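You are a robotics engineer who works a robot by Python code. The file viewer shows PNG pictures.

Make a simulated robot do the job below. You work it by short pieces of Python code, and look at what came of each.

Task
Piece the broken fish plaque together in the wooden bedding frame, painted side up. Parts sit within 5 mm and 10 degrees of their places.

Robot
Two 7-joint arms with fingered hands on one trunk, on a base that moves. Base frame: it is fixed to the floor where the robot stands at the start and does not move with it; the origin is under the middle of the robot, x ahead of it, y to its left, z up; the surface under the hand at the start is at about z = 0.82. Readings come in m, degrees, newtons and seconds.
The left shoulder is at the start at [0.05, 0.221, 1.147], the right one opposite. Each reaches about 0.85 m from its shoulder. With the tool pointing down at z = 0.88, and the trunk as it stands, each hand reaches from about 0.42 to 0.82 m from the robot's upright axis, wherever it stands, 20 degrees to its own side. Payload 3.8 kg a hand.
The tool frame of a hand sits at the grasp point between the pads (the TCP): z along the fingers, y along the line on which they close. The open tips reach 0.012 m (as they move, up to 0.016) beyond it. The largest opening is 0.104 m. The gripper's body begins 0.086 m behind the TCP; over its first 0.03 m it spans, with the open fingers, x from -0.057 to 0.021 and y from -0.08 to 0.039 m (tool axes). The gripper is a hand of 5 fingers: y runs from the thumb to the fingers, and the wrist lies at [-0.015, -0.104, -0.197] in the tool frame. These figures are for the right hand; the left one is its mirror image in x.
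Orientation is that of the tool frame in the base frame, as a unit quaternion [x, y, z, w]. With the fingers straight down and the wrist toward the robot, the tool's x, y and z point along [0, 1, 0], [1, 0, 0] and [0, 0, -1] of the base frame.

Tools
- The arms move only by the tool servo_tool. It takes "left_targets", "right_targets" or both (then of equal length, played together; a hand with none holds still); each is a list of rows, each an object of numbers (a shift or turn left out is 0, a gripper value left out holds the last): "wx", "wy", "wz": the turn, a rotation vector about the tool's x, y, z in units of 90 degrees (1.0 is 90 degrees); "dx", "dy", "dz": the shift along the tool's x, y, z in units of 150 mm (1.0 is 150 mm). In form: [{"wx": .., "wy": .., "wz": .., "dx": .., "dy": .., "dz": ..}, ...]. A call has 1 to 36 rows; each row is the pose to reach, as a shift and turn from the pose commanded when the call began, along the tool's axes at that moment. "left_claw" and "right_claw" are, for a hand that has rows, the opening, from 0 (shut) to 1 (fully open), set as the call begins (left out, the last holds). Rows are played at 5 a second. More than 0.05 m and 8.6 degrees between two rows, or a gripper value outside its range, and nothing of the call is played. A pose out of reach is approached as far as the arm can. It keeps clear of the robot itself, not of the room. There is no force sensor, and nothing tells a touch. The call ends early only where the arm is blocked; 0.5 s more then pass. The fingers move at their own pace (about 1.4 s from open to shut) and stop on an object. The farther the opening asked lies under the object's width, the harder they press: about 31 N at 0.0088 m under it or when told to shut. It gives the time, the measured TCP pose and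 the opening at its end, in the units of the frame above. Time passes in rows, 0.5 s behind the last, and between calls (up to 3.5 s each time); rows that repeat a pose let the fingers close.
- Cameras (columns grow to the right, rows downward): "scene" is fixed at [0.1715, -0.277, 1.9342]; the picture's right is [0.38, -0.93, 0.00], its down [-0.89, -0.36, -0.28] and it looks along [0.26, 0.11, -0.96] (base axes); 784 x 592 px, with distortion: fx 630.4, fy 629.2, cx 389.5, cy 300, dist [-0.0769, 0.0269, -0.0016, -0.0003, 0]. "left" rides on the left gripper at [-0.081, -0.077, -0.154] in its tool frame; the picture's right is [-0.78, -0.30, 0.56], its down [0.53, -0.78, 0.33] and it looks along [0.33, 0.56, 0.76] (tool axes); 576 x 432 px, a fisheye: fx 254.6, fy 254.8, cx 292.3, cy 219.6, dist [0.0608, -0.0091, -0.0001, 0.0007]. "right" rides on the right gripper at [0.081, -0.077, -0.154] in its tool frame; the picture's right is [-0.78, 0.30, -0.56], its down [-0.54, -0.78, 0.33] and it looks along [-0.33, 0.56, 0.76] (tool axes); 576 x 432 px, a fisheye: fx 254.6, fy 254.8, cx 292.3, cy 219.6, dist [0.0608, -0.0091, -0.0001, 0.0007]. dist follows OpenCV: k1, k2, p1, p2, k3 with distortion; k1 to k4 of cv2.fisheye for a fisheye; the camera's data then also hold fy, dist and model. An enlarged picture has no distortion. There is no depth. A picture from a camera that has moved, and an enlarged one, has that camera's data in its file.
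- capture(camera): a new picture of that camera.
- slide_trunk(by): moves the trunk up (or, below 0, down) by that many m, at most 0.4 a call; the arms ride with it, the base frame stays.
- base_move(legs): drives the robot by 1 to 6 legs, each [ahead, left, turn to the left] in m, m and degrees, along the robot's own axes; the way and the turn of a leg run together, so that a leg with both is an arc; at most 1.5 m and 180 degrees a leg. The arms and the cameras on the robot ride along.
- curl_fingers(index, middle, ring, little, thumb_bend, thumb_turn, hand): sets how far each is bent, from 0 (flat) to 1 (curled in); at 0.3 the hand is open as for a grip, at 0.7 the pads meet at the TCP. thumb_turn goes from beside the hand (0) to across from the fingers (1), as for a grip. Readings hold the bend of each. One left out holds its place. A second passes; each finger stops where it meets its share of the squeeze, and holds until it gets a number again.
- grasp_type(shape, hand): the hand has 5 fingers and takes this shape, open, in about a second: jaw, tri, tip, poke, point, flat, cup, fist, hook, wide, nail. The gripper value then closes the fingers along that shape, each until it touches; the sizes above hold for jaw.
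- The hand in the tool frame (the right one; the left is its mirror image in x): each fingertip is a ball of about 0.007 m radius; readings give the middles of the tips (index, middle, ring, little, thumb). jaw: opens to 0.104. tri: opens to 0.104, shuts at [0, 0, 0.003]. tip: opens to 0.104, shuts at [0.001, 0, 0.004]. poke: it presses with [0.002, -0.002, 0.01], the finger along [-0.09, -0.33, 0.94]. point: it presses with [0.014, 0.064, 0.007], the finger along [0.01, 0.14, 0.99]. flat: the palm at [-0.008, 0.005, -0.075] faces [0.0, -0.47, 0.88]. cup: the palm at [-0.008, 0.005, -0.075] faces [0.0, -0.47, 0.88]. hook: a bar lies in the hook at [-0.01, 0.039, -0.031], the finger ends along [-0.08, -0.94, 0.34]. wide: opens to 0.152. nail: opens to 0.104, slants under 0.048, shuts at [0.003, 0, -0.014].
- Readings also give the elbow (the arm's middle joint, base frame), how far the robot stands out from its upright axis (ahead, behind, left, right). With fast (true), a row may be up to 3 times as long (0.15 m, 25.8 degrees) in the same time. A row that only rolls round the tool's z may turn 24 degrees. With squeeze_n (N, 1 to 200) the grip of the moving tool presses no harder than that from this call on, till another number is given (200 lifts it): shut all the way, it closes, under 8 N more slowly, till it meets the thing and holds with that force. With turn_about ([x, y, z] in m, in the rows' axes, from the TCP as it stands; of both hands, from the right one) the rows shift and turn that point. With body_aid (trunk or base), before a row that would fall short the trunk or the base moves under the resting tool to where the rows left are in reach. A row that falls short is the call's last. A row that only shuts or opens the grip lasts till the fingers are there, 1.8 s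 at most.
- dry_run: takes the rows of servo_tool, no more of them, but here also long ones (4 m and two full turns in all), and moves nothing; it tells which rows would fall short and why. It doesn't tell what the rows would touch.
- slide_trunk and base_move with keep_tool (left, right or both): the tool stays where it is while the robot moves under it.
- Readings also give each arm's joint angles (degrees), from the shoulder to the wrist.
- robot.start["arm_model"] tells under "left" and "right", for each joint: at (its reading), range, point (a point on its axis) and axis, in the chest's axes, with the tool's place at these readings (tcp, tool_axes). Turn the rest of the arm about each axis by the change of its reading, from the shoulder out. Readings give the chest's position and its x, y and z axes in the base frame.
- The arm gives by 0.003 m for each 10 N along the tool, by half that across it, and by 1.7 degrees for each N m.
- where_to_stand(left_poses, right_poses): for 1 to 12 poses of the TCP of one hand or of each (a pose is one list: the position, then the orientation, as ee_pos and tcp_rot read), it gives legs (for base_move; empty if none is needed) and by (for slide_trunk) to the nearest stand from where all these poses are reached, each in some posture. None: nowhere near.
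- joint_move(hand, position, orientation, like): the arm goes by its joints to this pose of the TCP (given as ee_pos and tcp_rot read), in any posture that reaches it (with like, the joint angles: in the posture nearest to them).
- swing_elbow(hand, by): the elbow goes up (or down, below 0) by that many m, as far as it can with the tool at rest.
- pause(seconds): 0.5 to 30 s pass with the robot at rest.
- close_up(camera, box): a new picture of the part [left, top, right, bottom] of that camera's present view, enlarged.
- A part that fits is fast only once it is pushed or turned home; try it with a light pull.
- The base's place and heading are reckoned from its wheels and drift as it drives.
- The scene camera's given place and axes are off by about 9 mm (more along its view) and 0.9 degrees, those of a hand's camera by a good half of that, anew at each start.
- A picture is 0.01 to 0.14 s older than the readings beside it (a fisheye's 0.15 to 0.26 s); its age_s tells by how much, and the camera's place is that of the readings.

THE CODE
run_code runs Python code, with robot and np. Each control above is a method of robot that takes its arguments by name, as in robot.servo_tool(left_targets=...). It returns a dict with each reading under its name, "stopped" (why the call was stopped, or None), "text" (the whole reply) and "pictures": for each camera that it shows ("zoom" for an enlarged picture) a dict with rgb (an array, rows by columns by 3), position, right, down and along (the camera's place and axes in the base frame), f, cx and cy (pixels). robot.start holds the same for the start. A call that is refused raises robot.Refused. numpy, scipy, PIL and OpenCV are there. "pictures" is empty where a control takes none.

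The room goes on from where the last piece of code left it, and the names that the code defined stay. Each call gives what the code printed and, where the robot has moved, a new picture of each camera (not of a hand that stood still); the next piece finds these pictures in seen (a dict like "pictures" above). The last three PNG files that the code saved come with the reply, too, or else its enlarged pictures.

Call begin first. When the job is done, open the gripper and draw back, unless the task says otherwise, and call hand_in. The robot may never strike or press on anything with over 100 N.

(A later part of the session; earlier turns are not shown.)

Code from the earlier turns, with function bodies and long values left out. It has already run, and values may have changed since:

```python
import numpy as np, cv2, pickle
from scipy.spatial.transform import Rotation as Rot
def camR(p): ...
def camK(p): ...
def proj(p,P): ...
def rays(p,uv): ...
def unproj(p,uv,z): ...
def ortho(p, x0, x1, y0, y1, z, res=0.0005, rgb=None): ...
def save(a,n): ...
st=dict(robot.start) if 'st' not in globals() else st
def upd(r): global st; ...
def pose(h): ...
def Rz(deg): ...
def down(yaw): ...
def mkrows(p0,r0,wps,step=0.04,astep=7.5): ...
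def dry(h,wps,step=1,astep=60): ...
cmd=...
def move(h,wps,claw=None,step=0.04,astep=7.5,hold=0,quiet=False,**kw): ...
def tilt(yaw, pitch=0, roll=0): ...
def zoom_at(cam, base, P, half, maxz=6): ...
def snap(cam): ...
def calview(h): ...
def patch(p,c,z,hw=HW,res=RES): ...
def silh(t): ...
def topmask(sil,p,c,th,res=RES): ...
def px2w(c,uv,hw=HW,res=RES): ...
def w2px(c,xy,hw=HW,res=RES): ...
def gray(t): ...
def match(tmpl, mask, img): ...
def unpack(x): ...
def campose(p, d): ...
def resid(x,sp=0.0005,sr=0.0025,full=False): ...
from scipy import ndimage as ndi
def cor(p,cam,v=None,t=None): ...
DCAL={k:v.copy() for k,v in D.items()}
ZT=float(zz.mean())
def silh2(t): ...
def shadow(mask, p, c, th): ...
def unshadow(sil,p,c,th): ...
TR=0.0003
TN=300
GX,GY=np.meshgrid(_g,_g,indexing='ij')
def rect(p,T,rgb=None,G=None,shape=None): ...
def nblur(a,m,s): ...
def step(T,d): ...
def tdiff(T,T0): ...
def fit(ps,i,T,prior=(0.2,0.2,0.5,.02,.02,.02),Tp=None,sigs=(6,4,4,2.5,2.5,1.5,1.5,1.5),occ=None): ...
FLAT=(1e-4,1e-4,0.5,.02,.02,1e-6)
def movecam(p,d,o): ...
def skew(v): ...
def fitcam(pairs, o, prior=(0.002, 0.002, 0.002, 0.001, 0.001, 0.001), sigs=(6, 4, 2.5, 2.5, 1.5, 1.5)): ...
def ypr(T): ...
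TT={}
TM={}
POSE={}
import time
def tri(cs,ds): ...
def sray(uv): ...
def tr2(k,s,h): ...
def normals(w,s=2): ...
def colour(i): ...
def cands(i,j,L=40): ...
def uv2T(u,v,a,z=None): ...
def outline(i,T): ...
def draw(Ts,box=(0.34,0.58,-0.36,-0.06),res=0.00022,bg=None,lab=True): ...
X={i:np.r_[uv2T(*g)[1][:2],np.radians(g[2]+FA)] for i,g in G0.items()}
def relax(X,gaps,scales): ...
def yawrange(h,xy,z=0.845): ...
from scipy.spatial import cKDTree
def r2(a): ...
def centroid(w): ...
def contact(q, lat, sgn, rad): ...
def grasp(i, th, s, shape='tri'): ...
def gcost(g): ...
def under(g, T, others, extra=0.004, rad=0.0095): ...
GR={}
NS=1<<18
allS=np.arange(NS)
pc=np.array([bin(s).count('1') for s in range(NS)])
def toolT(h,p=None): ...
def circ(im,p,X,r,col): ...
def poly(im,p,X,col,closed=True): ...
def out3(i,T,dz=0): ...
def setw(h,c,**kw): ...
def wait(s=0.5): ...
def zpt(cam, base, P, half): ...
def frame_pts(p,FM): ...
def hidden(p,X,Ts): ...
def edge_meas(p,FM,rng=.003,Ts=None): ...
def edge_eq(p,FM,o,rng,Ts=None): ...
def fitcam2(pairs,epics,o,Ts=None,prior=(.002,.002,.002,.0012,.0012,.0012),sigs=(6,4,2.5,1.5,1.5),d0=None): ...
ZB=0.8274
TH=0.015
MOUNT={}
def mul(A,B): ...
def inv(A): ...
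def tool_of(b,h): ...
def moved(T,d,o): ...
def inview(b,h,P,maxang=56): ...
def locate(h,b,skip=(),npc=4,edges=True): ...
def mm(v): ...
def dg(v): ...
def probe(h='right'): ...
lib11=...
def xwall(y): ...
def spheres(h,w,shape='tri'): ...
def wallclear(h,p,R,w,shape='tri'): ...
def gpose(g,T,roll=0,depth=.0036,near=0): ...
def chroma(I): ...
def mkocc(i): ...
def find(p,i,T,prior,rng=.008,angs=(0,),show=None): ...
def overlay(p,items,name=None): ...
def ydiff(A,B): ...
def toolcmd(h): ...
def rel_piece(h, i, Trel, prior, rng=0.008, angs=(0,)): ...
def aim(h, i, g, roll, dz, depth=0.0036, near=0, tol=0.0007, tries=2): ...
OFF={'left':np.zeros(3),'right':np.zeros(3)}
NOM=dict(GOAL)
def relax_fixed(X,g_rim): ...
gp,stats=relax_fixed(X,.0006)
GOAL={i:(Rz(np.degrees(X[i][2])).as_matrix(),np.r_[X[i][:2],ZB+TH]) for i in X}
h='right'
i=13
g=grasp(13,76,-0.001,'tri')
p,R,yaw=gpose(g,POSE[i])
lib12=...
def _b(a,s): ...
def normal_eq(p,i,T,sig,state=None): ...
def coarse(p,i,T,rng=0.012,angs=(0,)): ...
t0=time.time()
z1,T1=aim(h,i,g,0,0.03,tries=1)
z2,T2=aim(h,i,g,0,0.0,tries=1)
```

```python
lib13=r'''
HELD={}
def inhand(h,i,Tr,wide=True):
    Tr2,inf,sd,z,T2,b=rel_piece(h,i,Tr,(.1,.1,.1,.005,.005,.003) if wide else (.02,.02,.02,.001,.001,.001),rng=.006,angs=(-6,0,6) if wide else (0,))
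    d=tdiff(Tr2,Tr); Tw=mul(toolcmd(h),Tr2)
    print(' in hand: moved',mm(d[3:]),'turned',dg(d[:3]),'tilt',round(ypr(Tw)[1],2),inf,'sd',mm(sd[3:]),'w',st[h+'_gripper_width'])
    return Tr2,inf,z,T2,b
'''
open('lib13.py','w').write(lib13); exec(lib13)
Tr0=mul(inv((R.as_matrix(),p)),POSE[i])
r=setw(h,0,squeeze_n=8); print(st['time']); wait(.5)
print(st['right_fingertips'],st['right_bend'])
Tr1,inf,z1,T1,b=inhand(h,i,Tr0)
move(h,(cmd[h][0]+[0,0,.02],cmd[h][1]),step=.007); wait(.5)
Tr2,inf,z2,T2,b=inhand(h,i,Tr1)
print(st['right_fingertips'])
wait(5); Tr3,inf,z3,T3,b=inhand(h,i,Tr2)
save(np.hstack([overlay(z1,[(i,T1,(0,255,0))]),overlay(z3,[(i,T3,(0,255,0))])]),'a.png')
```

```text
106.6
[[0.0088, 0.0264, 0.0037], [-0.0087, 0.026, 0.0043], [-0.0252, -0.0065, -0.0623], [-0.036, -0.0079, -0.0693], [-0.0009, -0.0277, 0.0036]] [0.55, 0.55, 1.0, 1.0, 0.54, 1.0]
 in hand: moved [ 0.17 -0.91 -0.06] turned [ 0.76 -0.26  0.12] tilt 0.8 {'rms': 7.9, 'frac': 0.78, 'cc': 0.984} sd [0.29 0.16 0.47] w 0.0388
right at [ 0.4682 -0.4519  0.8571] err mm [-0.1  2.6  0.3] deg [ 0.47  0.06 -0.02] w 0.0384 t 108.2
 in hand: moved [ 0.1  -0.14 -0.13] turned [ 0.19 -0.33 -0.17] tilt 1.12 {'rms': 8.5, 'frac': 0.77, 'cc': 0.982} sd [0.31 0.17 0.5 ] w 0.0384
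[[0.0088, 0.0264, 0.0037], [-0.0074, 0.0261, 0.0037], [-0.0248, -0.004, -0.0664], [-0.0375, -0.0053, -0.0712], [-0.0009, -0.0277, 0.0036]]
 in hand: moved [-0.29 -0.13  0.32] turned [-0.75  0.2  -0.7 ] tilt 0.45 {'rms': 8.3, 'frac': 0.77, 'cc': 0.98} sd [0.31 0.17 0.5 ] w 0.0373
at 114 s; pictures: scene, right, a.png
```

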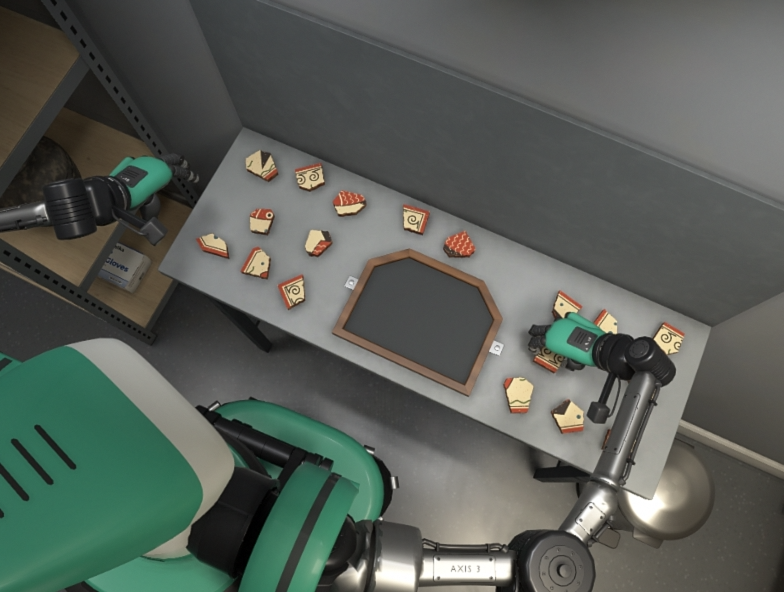

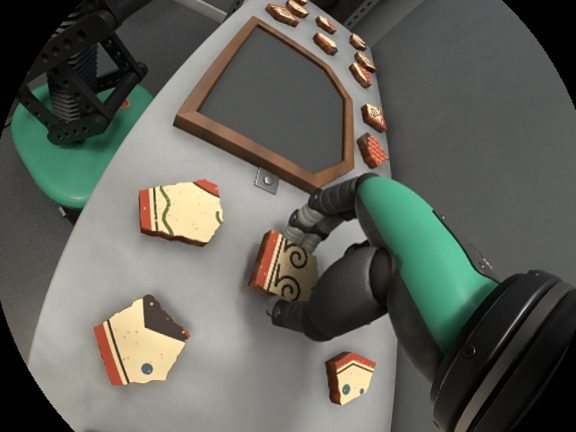

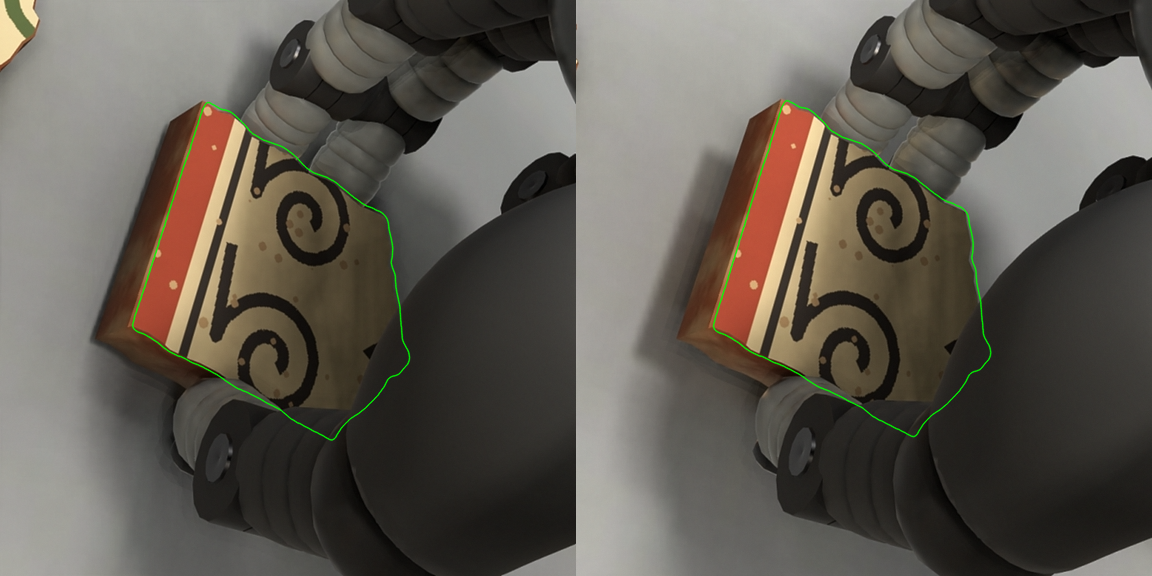

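```python
HELD['right']=(13,g,Tr3)
def okplace(g,h='right'):
    p,R,yaw=gpose(g,GOAL[g['i']],0,near=20)
    return -92<=yaw<=135 and wallclear(h,p,R.as_matrix(),g['w']+.01,g['shape'])>.015
for i in range(18):
    for g in GR[i]: g['ok']=okplace(g); g['hit']=frozenset(under(g,GOAL[i],GOAL,extra=.003,rad=.009))
def plan(done,tippen,highpen=6,show=True):
    B={}
    for i in range(18):
        b={}
        for g in sorted(GR[i],key=lambda g:g['c']+tippen*(g['shape']=='tip')):
            if g['ok'] and not any(k<=g['hit'] for k in b): b[g['hit']]=g
        B[i]=b
    gc=lambda g:g['c']+tippen*(g['shape']=='tip')
    cost=np.full((18,NS),99,np.float32)
    for i in range(18):
        for k,g in B[i].items(): cost[i]=np.minimum(cost[i],gc(g)+highpen*((allS&sum(1<<j for j in k))!=0))
    F=np.full(NS,1e9,np.float32); s0=sum(1<<j for j in done); F[s0]=0; par=np.zeros(NS,int)
    for n in range(len(done),18):
        S_=allS[(pc==n)&(F<1e8)]
        for i in range(18):
            s=S_[(S_>>i)&1==0]; v=F[s]+cost[i,s]; t=s|(1<<i); m=v<F[t]-1e-6; F[t[m]]=v[m]; par[t[m]]=i
    s=NS-1; order=[]
    while s!=s0: order.append(int(par[s])); s^=1<<order[-1]
    order=order[::-1]; print(F[-1],order); dn=set(done); out=[]
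    for i in order:
        g=min(B[i].values(),key=lambda g:gc(g)+highpen*bool(g['hit']&dn)); out.append(g)
        if show: print(' ',i,g['shape'],'yaw',round(g['yaw']),'pickyaw',round((g['th']+ypr(POSE[i])[0]+180)%360-180),'c',round(g['c'],1),'w',round(g['w']*1e3),'over',sorted(g['hit']&dn),'hit',sorted(g['hit']))
        dn.add(i)
    return out
plan([],50,show=False); plan([],1,show=False)
_=plan([13],50); _=plan([13],1)
```

```text
28.332521 [0, 3, 1, 17, 8, 7, 5, 16, 13, 9, 12, 15, 11, 14, 4, 10, 6, 2]
27.612408 [16, 9, 12, 15, 11, 10, 2, 4, 0, 3, 1, 17, 14, 13, 8, 7, 6, 5]
31.50969 [11, 10, 6, 14, 4, 3, 1, 0, 17, 9, 12, 8, 7, 5, 15, 2, 16]
  11 tri yaw 79 pickyaw -164 c 0.5 w 54 over [] hit [10, 14]
  10 tri yaw 1 pickyaw -12 c 0.4 w 50 over [] hit [4, 6]
  6 tri yaw -89 pickyaw 16 c 1.1 w 48 over [] hit [0, 4, 14, 17]
  14 tri yaw -32 pickyaw -168 c 1.3 w 54 over [] hit [0]
  4 tri yaw 34 pickyaw -148 c 1.4 w 45 over [] hit [5, 16, 17]
  3 tri yaw -90 pickyaw 8 c 0.2 w 46 over [] hit [1]
  1 tri yaw 7 pickyaw -132 c 0.6 w 46 over [] hit [0, 17]
  0 tri yaw 83 pickyaw 60 c 1.1 w 63 over [] hit [17]
  17 tri yaw 46 pickyaw 172 c 0.2 w 54 over [0, 1, 4] hit [0, 1, 2, 4]
  9 tri yaw -92 pickyaw -132 c 0.2 w 48 over [] hit [12]
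  12 tri yaw -12 pickyaw 160 c 0.8 w 50 over [] hit [2, 15]
  8 tri yaw 91 pickyaw 92 c 0.4 w 44 over [] hit [5]
  7 tri yaw 32 pickyaw -180 c 0.3 w 33 over [] hit [5]
  5 tri yaw -34 pickyaw 136 c 3.4 w 47 over [] hit [15, 16]
  15 tri yaw 84 pickyaw -160 c 0.9 w 62 over [] hit [2]
  2 tri yaw 90 pickyaw 136 c 0.3 w 59 over [12, 15, 17] hit [12, 15, 17]
  16 tri yaw -73 pickyaw 140 c 0.5 w 51 over [5, 7, 10] hit [5, 7, 10]
31.129234 [11, 10, 6, 14, 4, 3, 1, 0, 17, 8, 7, 5, 16, 9, 12, 15, 2]
  11 tri yaw 79 pickyaw -164 c 0.5 w 54 over [] hit [10, 14]
  10 tri yaw 1 pickyaw -12 c 0.4 w 50 over [] hit [4, 6]
  6 tri yaw -89 pickyaw 16 c 1.1 w 48 over [] hit [0, 4, 14, 17]
  14 tri yaw -32 pickyaw -168 c 1.3 w 54 over [] hit [0]
  4 tri yaw 34 pickyaw -148 c 1.4 w 45 over [] hit [5, 16, 17]
  3 tri yaw -90 pickyaw 8 c 0.2 w 46 over [] hit [1]
  1 tri yaw 7 pickyaw -132 c 0.6 w 46 over [] hit [0, 17]
  0 tri yaw 83 pickyaw 60 c 1.1 w 63 over [] hit [17]
  17 tri yaw 46 pickyaw 172 c 0.2 w 54 over [0, 1, 4] hit [0, 1, 2, 4]
  8 tri yaw 91 pickyaw 92 c 0.4 w 44 over [] hit [5]
  7 tri yaw 32 pickyaw -180 c 0.3 w 33 over [] hit [5]
  5 tip yaw -34 pickyaw 136 c 2.0 w 47 over [] hit [15, 16]
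  16 tri yaw -73 pickyaw 140 c 0.5 w 51 over [5, 7, 10] hit [5, 7, 10]
  9 tri yaw -92 pickyaw -132 c 0.2 w 48 over [] hit [12]
  12 tri yaw -12 pickyaw 160 c 0.8 w 50 over [] hit [2, 15]
  15 tri yaw 84 pickyaw -160 c 0.9 w 62 over [] hit [2]
  2 tri yaw 90 pickyaw 136 c 0.3 w 59 over [12, 15, 17] hit [12, 15, 17]
at 114 s; pictures: none, as the robot has not moved
```

```python
lib14=r'''
def flat(T,z): return Rz(ypr(T)[0]).as_matrix(),np.r_[T[1][:2],z]
def hand_for(Tpiece,Tr):
    R,p=mul(Tpiece,inv(Tr)); return p,Rot.from_matrix(R)
def scene_fit(ids,rng=.008,angs=(0,),free=False,b=None):
    b=b or snap('scene'); out={}
    for i in ids:
        z=zpt('scene',b,POSE[i][1],.05)
        T,inf,sd=find(z,i,POSE[i],(.1,.1,.5,.02,.02,1e-6) if free else FLAT,rng,angs); out[i]=(T,inf,z)
    return out
'''
open('lib14.py','w').write(lib14); exec(lib14)
Tr=Tr3
Tg=(POSE[13][0],POSE[13][1]+[0,0,.004]); p_,R_=hand_for(Tg,Tr)
move(h,(p_+OFF[h],R_),step=.007,hold=1); wait(.5)
Tr,inf,z1,T1,b=inhand(h,i,Tr,False); d,o,inf=locate(h,b,skip=(13,),npc=3,edges=False); Tb=moved(T1,d,o); print('before',mm(Tb[1]),ypr(Tb),inf['pcs'])
setw(h,(g['w']+.006)/.104); wait(.5)
Tr4,inf,z2,T2,b=inhand(h,i,Tr); d,o,inf=locate(h,b,skip=(13,),npc=3,edges=False); Ta=moved(T2,d,o); print('after',mm(Ta[1]),ypr(Ta),mm(Ta[1]-Tb[1]))
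print(st['right_fingertips'])
save(np.hstack([overlay(z1,[(i,T1,(0,255,0))]),overlay(z2,[(i,T2,(0,255,0))])]),'a.png')
```

```text
right at [ 0.4694 -0.4538  0.8399] err mm [ 0.8 -0.4 -1. ] deg [-0.12  0.1   0.16] w 0.0373 t 114.8
 in hand: moved [ 0.3  -0.11  0.1 ] turned [-0.11 -0.15  0.08] tilt 0.18 {'rms': 46.8, 'frac': 0.72, 'cc': 0.041} sd [0.51 0.38 0.8 ] w 0.0373
before [ 468.73 -454.34  839.78] (np.float64(0.06719334988966402), np.float64(0.0941718213270894)) [(15, 0.997), (16, 0.998), (11, 0.998)]
 in hand: moved [ 1.56 -2.37  0.44] turned [ 1.06 -0.62 -2.52] tilt 1.21 {'rms': 47.1, 'frac': 0.7, 'cc': 0.099} sd [1.27 0.71 2.15] w 0.0579
after [ 466.61 -456.21  839.73] (np.float64(2.6008207814529065), np.float64(1.1245541939438848)) [-2.12 -1.87 -0.05]
[[0.0088, 0.036, 0.0037], [-0.0079, 0.0363, 0.0037], [-0.0253, -0.0065, -0.0562], [-0.0361, -0.0081, -0.0614], [0.0003, -0.0375, 0.003]]
at 118 s; pictures: scene, right, a.png
```

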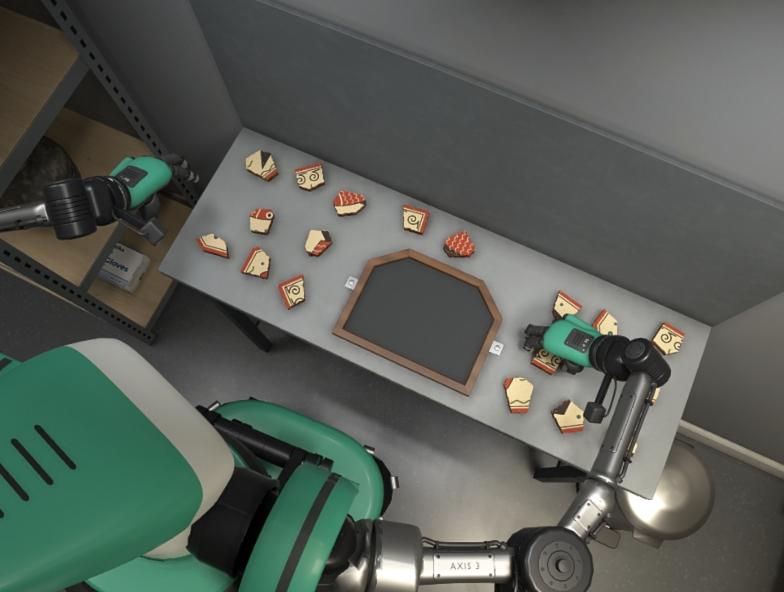

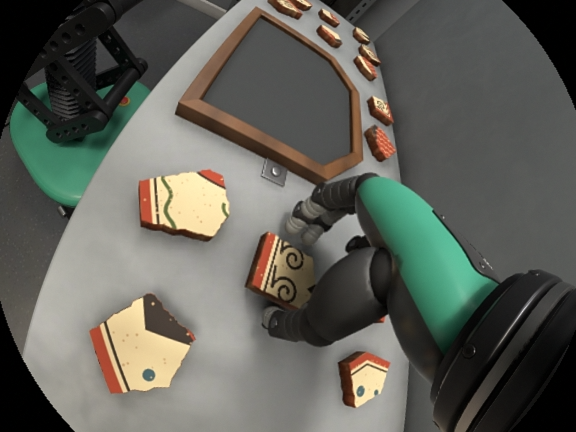

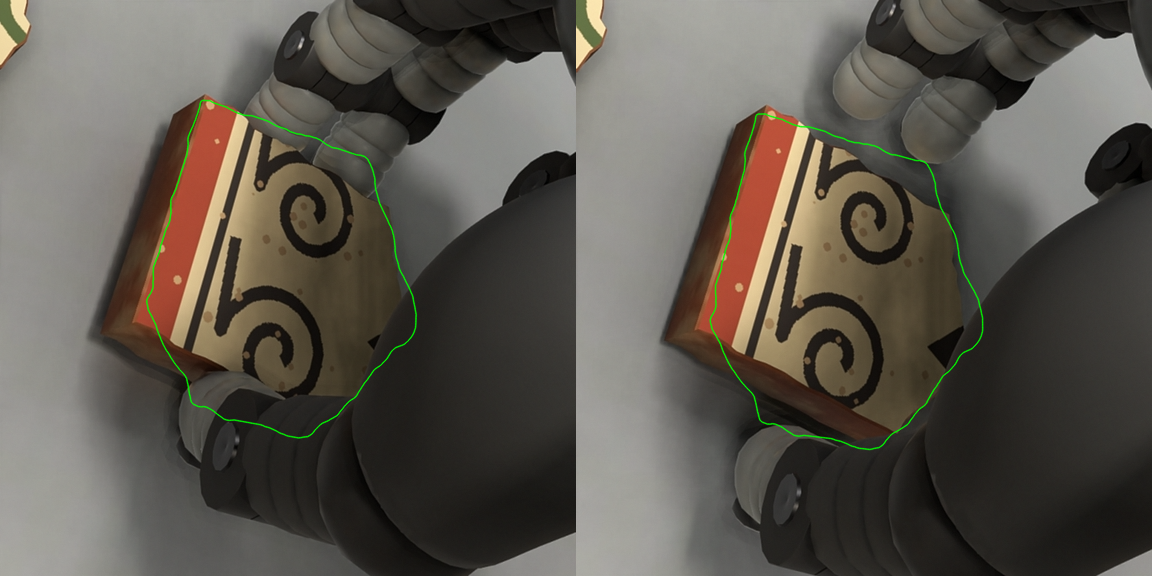

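```python
Ta_,infa,_=find(z1,13,T1,(.05,.05,.1,.005,.005,.003),.008,(-4,0,4)); Tb_,infb,_=find(z2,13,(T1[0],T1[1]-[0,0,.004]),(.05,.05,.1,.005,.005,.003),.008,(-4,0,4))
print(infa,infb); print(mm(Ta_[1]),ypr(Ta_)); print(mm(moved(Tb_,d,o)[1]),ypr(moved(Tb_,d,o)))
Tm=tool_of(z1,'right'); 
save(np.hstack([overlay(z1,[(13,Ta_,(0,255,0))]),overlay(z2,[(13,Tb_,(0,255,0))])]),'a.png')
# in-hand pose just before release (tool from the corrected picture)
def tool_of_cor(z,h):
    dd=DCAL[h]; R=Rot.from_rotvec(-dd[:3]).as_matrix()@camR(z); return mul((R.T,z['position']-dd[3:]@R),inv(MOUNT[h]))
ra=mul(inv(tool_of_cor(z1,'right')),Ta_); rb=mul(inv(tool_of_cor(z2,'right')),Tb_)
print('rel before',mm(ra[1]),'vs earlier',mm(Tr3[1]),dg(tdiff(ra,Tr3)[:3]),'rel after',mm(rb[1]),dg(tdiff(rb,ra)[:3]))
POSE[13]=flat(moved(Tb_,d,o),ZT); HELD.pop('right')
```

```text
{'rms': 8.2, 'frac': 0.77, 'cc': 0.981} {'rms': 7.3, 'frac': 0.79, 'cc': 0.993}
[ 469.06 -455.42  840.01] (np.float64(0.1477092005995166), np.float64(0.20824473900076418))
[ 468.78 -454.24  835.39] (np.float64(0.4571645872552718), np.float64(0.08723324791716557))
rel before [ 0.73 -1.4   0.04] vs earlier [ 0.73 -1.45 -0.07] [ 0.02 -0.02  0.02] rel after [ 0.94 -1.48  4.79] [-0.09 -0.12 -0.32]
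at 118 s; pictures: a.png
```

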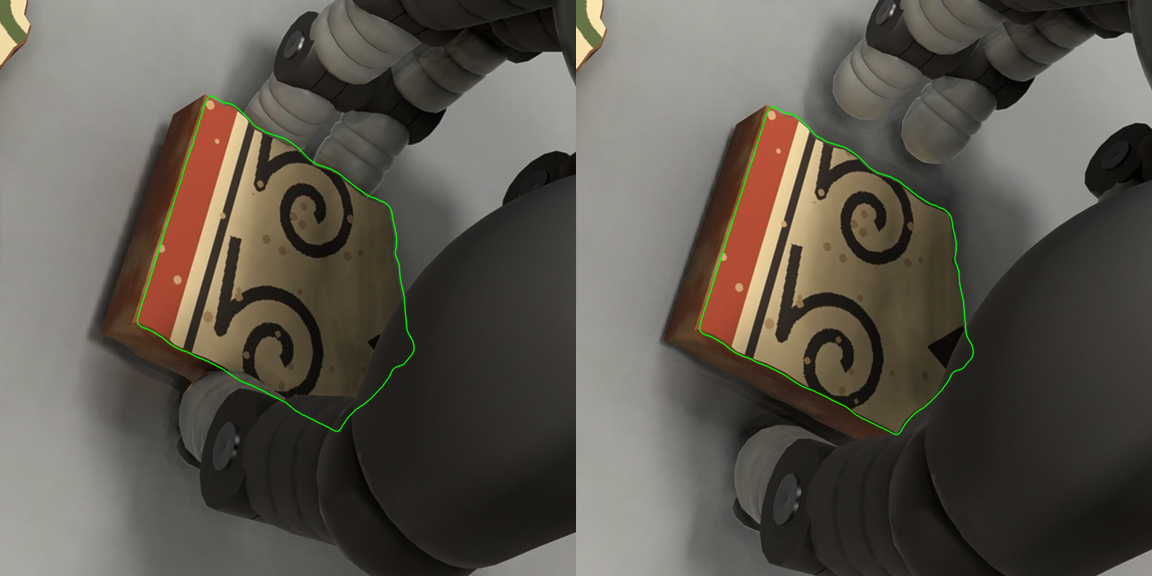

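```python
lib15=r'''
def yr_of(R):
    M=R.as_matrix(); yaw=np.degrees(np.arctan2(M[1,1],M[0,1])); v=(down(yaw).inv()*R).as_rotvec(); return yaw,np.degrees(v[1])
def cur_yaw(h):
    y,_=yr_of(cmd[h][1]); c=25 if h=='right' else -25; return (y-c+180)%360-180+c
def path(h,p1,R1,zsafe=.90,via=None):
    p0,R0_=cmd[h]; c=25 if h=='right' else -25; y0=cur_yaw(h); y1=(yr_of(R1)[0]-c+180)%360-180+c
    e0=(down(y0).inv()*R0_).as_rotvec(); e1=(down(y1).inv()*R1).as_rotvec()
    a=np.r_[p0[:2],max(p0[2],zsafe)]; b=np.r_[p1[:2],max(p1[2],zsafe)]; w=[(a,R0_)] if a[2]>p0[2]+1e-4 else []
    def seg(pa,pb,fa,fb):
        n=max(1,int(np.ceil(np.linalg.norm(pb-pa)/.035)),int(np.ceil(abs((y1-y0)*(fb-fa))/7)),int(np.ceil(np.degrees(np.linalg.norm(e1-e0))*(fb-fa)/5)))
        return [(pa+(pb-pa)*k/n,down(y0+(y1-y0)*f)*Rot.from_rotvec(e0+(e1-e0)*f)) for k in range(1,n+1) for f in [fa+(fb-fa)*k/n]]
    if via is None: return w+seg(a,b,0,1)
    v=np.r_[via[:2],zsafe]; return w+seg(a,v,0,0)+seg(v,v,0,1)+seg(v,b,1,1)
def reach_ok(h,wps):
    k=max(1,int(np.ceil(len(wps)/30))); w=wps[:-1][k-1::k]+wps[-1:]
    p0,r0=cmd[h]; t=robot.dry_run(**{h+'_targets':mkrows(p0,r0,w,5,400)})['text']
    return ('every row is in reach' in t),t
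def transit(h,p1,R1,w,shape,claw=None,zsafe=.90,then=()):
    for via in (None,(0.47,np.clip(p1[1],-.52,.05)),(0.47,np.clip(cmd[h][0][1],-.52,.05)),(0.46,-.2 if h=='right' else 0.05)):
        wps=path(h,p1,R1,zsafe,via); cl=min(wallclear(h,p,R.as_matrix(),w,shape) for p,R in wps)
        end=min(wallclear(h,p1,R1.as_matrix(),w,shape),wallclear(h,cmd[h][0],cmd[h][1].as_matrix(),w,shape))
        if cl<max(min(.02,end-.002),.002): print(' path too near the wall',via,round(cl,4)); continue
        ok,t=reach_ok(h,wps+list(then))
        if not ok: print(' path out of reach',via,t[:160]); continue
        r=move(h,wps,claw=claw,quiet=True,step=.04,astep=8.3,hold=1)
        if r.get('bad'): raise RuntimeError('transit fell short')
        return
    raise RuntimeError('no path')
def set_shape(h,shape,w):
    if st[h+'_shape']!=shape:
        assert wallclear(h,cmd[h][0],cmd[h][1].as_matrix(),.104)>.01 and cmd[h][0][2]>.87
        upd(robot.grasp_type(shape=shape,hand=h))
    setw(h,w/.104)
def pick(h,g,roll=0,depth=.0038,sq=6,marg=.012):
    i=g['i']; near=25 if h=='right' else -25; p,R,yaw=gpose(g,POSE[i],roll,depth,near); wo=g['w']+marg
    cl=wallclear(h,p,R.as_matrix(),wo,g['shape']); print('pick',i,g['shape'],'yaw',round(yaw),'roll',roll,'wall',mm(cl)); assert cl>.003
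    assert not under(g,POSE[i],POSE,extra=marg/2,rad=.011)
    if cmd[h][0][2]<.89: move(h,(np.r_[cmd[h][0][:2],.9],cmd[h][1]),quiet=True,step=.02)
    if st[h+'_shape']!=g['shape'] and wallclear(h,cmd[h][0],cmd[h][1].as_matrix(),.104)<.012: move(h,(cmd[h][0]-[.05,0,0],cmd[h][1]),quiet=True)
    set_shape(h,g['shape'],wo)
    transit(h,p+[0,0,.02],R,wo,g['shape'],then=[(p,R)])
    OFF[h]=OFF[h]*.5
    aim(h,i,g,roll,.02,depth,near,tol=.0015,tries=1)
    z0,T0_=aim(h,i,g,roll,0,depth,near,tol=.0007,tries=2)
    Tr0=mul(inv((R.as_matrix(),p)),POSE[i]); setw(h,0,squeeze_n=sq); wait(.5)
    move(h,(cmd[h][0]+[0,0,.018],cmd[h][1]),step=.006,quiet=True); wait(1.5)
    Tr,inf,z,T,b=inhand(h,i,Tr0)
    save(np.hstack([overlay(z0,[(i,T0_,(0,255,0))]),overlay(z,[(i,T,(0,255,0))])]),'pick.png')
    if inf['cc']<.85 or np.linalg.norm(Tr[1]-Tr0[1])>.006: raise RuntimeError('bad grip')
    HELD[h]=dict(i=i,g=g,Tr=Tr,roll=roll); FROM[i]=POSE.pop(i)
def putdown(h,xy,yaw,z=None):
    H=HELD[h]; i=H['i']; g=H['g']; z=ZT if z is None else z; Tg=(Rz(yaw).as_matrix(),np.r_[xy,z])
    for j,Tj in POSE.items(): assert cKDTree(outline(j,Tj)).query(outline(i,Tg))[0].min()>.006,j
    assert not under(g,Tg,POSE,extra=.007,rad=.011)
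    p,R=hand_for(Tg,H['Tr']); assert wallclear(h,p,R.as_matrix(),g['w']+.014,g['shape'])>.003
    transit(h,p+[0,0,.012],R,g['w'],g['shape'],then=[(p,R)]); OFF[h]=OFF[h]*0
    move(h,(p+[0,0,.008],R),quiet=True,step=.02,hold=1); wait(.5)
    Tr,inf,z1,T1,b=inhand(h,i,H['Tr']); assert inf['cc']>.85
    p,R=hand_for(Tg,Tr); move(h,(p+[0,0,.0008],R),quiet=True,step=.003,hold=1)
    setw(h,(g['w']+.008)/.104); wait(.5)
    Tr,inf,z2,T2,b=inhand(h,i,Tr); POSE[i]=flat(mul(toolcmd(h),Tr),z); HELD.pop(h)
    save(np.hstack([overlay(z1,[(i,T1,(0,255,0))]),overlay(z2,[(i,T2,(0,255,0))])]),'put.png')
    move(h,(np.r_[cmd[h][0][:2],.9],cmd[h][1]),quiet=True,step=.015); print('put',i,mm(POSE[i][1]),round(ypr(POSE[i])[0],1))
'''
open('lib15.py','w').write(lib15); exec(lib15); FROM={}
pick('right',grasp(13,68,0.001,'tip'),roll=20,sq=5)
def watch(h,n=2):
    for k in range(n):
        wait(4); H=HELD[h]; H['Tr'],inf,z,T,b=inhand(h,H['i'],H['Tr'])
    print(st[h+'_fingertips'])
watch('right')
```

```text
pick 13 tip yaw 68 roll 20 wall 78.97
 aim dz 0.02 err [ 1.75 -0.65 -0.52] yaw err 0.38 {'rms': 3.9, 'frac': 0.79, 'cc': 0.997}
 aim dz 0.02 err [-0.05 -0.1   0.18] yaw err 0.37 {'rms': 4.2, 'frac': 0.77, 'cc': 0.994}
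 aim dz 0 err [-1.02  0.43  0.1 ] yaw err 0.36 {'rms': 4.8, 'frac': 0.71, 'cc': 0.988}
 aim dz 0 err [ 0.46 -0.15  0.82] yaw err 0.36 {'rms': 4.4, 'frac': 0.74, 'cc': 0.988}
 aim dz 0 err [-0.32 -0.56 -0.62] yaw err 0.37 {'rms': 4.5, 'frac': 0.72, 'cc': 0.988}
 in hand: moved [ 0.14 -1.54 -0.78] turned [0.5  0.88 1.11] tilt 1.22 {'rms': 4.6, 'frac': 0.73, 'cc': 0.988} sd [0.08 0.1  0.3 ] w 0.0378
 in hand: moved [ 0.03 -0.09 -0.17] turned [0.   0.01 0.01] tilt 1.23 {'rms': 4.8, 'frac': 0.73, 'cc': 0.988} sd [0.08 0.11 0.31] w 0.0378
 in hand: moved [-0.  0.  0.] turned [ 0.   -0.01  0.  ] tilt 1.23 {'rms': 4.6, 'frac': 0.73, 'cc': 0.988} sd [0.08 0.1  0.3 ] w 0.0378
[[0.0002, 0.0253, 0.0036], [-0.0079, -0.002, -0.0571], [-0.0258, -0.0054, -0.0646], [-0.0361, -0.006, -0.069], [-0.0001, -0.0298, 0.0022]]
at 141 s; pictures: scene, right, pick.png
```

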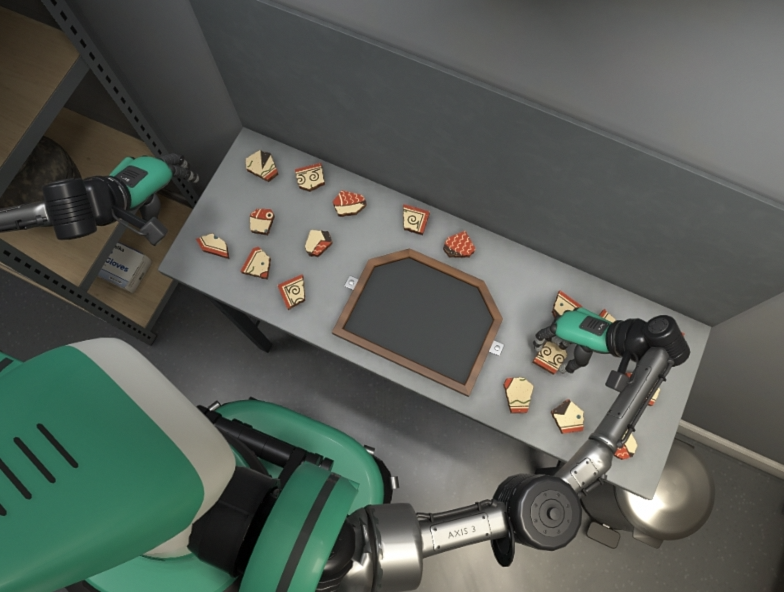

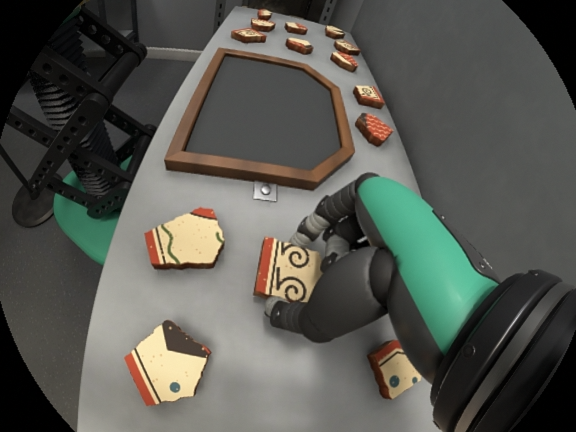

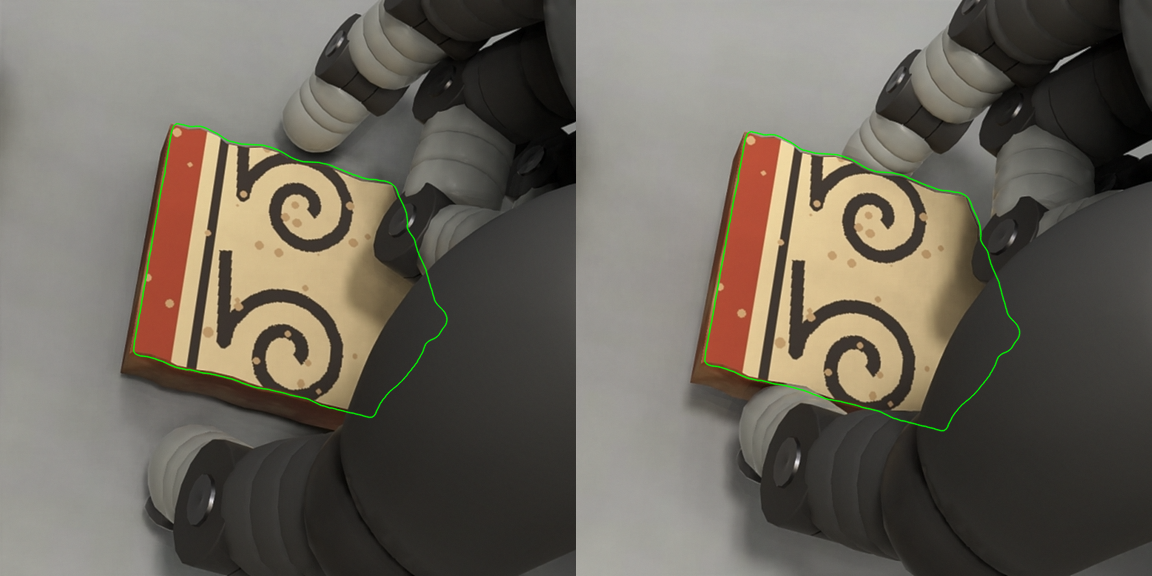

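```python
putdown('right',[0.469,-0.454],0)
P1=plan([],50); P2=plan([],0.3)
```

```text
in hand: moved [-0.04  0.01  0.02] turned [-0.    0.15  0.07] tilt 0.15 {'rms': 4.7, 'frac': 0.73, 'cc': 0.988} sd [0.09 0.11 0.31] w 0.0378
 in hand: moved [ 0.07 -0.16 -0.1 ] turned [ 0.02 -0.38  0.51] tilt 0.42 {'rms': 4.7, 'frac': 0.72, 'cc': 0.988} sd [0.08 0.11 0.3 ] w 0.0527
put 13 [ 468.91 -454.14  835.33] -0.5
28.332521 [0, 3, 1, 17, 8, 7, 5, 16, 13, 9, 12, 15, 11, 14, 4, 10, 6, 2]
  0 tri yaw 27 pickyaw 4 c 0.4 w 50 over [] hit [3, 6, 14, 17]
  3 tri yaw -90 pickyaw 8 c 0.2 w 46 over [] hit [1]
  1 tri yaw 7 pickyaw -132 c 0.9 w 46 over [] hit [17]
  17 tri yaw -38 pickyaw 88 c 0.3 w 53 over [] hit [6, 13]
  8 tri yaw 91 pickyaw 92 c 0.4 w 44 over [] hit [5]
  7 tri yaw 32 pickyaw -180 c 0.3 w 33 over [] hit [5]
  5 tri yaw -38 pickyaw 132 c 3.2 w 46 over [] hit [4, 15, 16]
  16 tri yaw 7 pickyaw -140 c 1.7 w 51 over [] hit [4]
  13 tri yaw 14 pickyaw 8 c 1.7 w 50 over [] hit [2, 12]
  9 tri yaw -92 pickyaw -132 c 0.2 w 48 over [] hit [12]
  12 tri yaw -12 pickyaw 160 c 0.8 w 50 over [] hit [2, 15]
  15 tri yaw 84 pickyaw -160 c 0.9 w 62 over [] hit [2]
  11 tri yaw 79 pickyaw -164 c 0.5 w 54 over [] hit [10, 14]
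  14 tri yaw -88 pickyaw 136 c 0.4 w 44 over [] hit [6]
  4 tri yaw 134 pickyaw -48 c 0.9 w 53 over [] hit [2, 10]
  10 tri yaw 13 pickyaw 0 c 2.5 w 49 over [] hit [6]
  6 tri yaw -81 pickyaw 24 c 0.7 w 49 over [4, 11, 14, 17] hit [4, 11, 14, 17]
  2 tri yaw 90 pickyaw 136 c 0.3 w 59 over [12, 15, 17] hit [12, 15, 17]
24.56158 [16, 10, 4, 5, 7, 8, 15, 0, 3, 1, 17, 14, 13, 9, 12, 11, 6, 2]
  16 tri yaw -73 pickyaw 140 c 0.5 w 51 over [] hit [5, 7, 10]
  10 tri yaw 1 pickyaw -12 c 0.4 w 50 over [] hit [4, 6]
  4 tip yaw -90 pickyaw 88 c 0.3 w 57 over [] hit [2, 5, 6, 17]
  5 tri yaw 22 pickyaw -168 c 0.2 w 48 over [] hit [2, 7]
  7 tip yaw -28 pickyaw 120 c 3.1 w 50 over [] hit [8]
  8 tip yaw 23 pickyaw 24 c 1.6 w 54 over [] hit [15]
  15 tri yaw 92 pickyaw -152 c 0.9 w 62 over [] hit [2, 9]
  0 tri yaw 27 pickyaw 4 c 0.4 w 50 over [] hit [3, 6, 14, 17]
  3 tri yaw -90 pickyaw 8 c 0.2 w 46 over [] hit [1]
  1 tip yaw 3 pickyaw -136 c 0.2 w 47 over [] hit [17]
  17 tri yaw -38 pickyaw 88 c 0.3 w 53 over [] hit [6, 13]
  14 tri yaw 88 pickyaw -48 c 0.3 w 44 over [] hit [6, 11]
  13 tip yaw 6 pickyaw 0 c 0.6 w 51 over [] hit [2]
  9 tri yaw -92 pickyaw -132 c 0.2 w 48 over [] hit [12]
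  12 tip yaw -8 pickyaw 164 c 0.2 w 49 over [] hit [2]
  11 tip yaw -9 pickyaw 108 c 0.2 w 44 over [] hit [6]
  6 tip yaw 83 pickyaw -172 c 0.3 w 49 over [4, 14] hit [4, 14]
  2 tri yaw 90 pickyaw 136 c 0.3 w 59 over [12, 15, 17] hit [12, 15, 17]
at 148 s; pictures: scene, right, put.png
```

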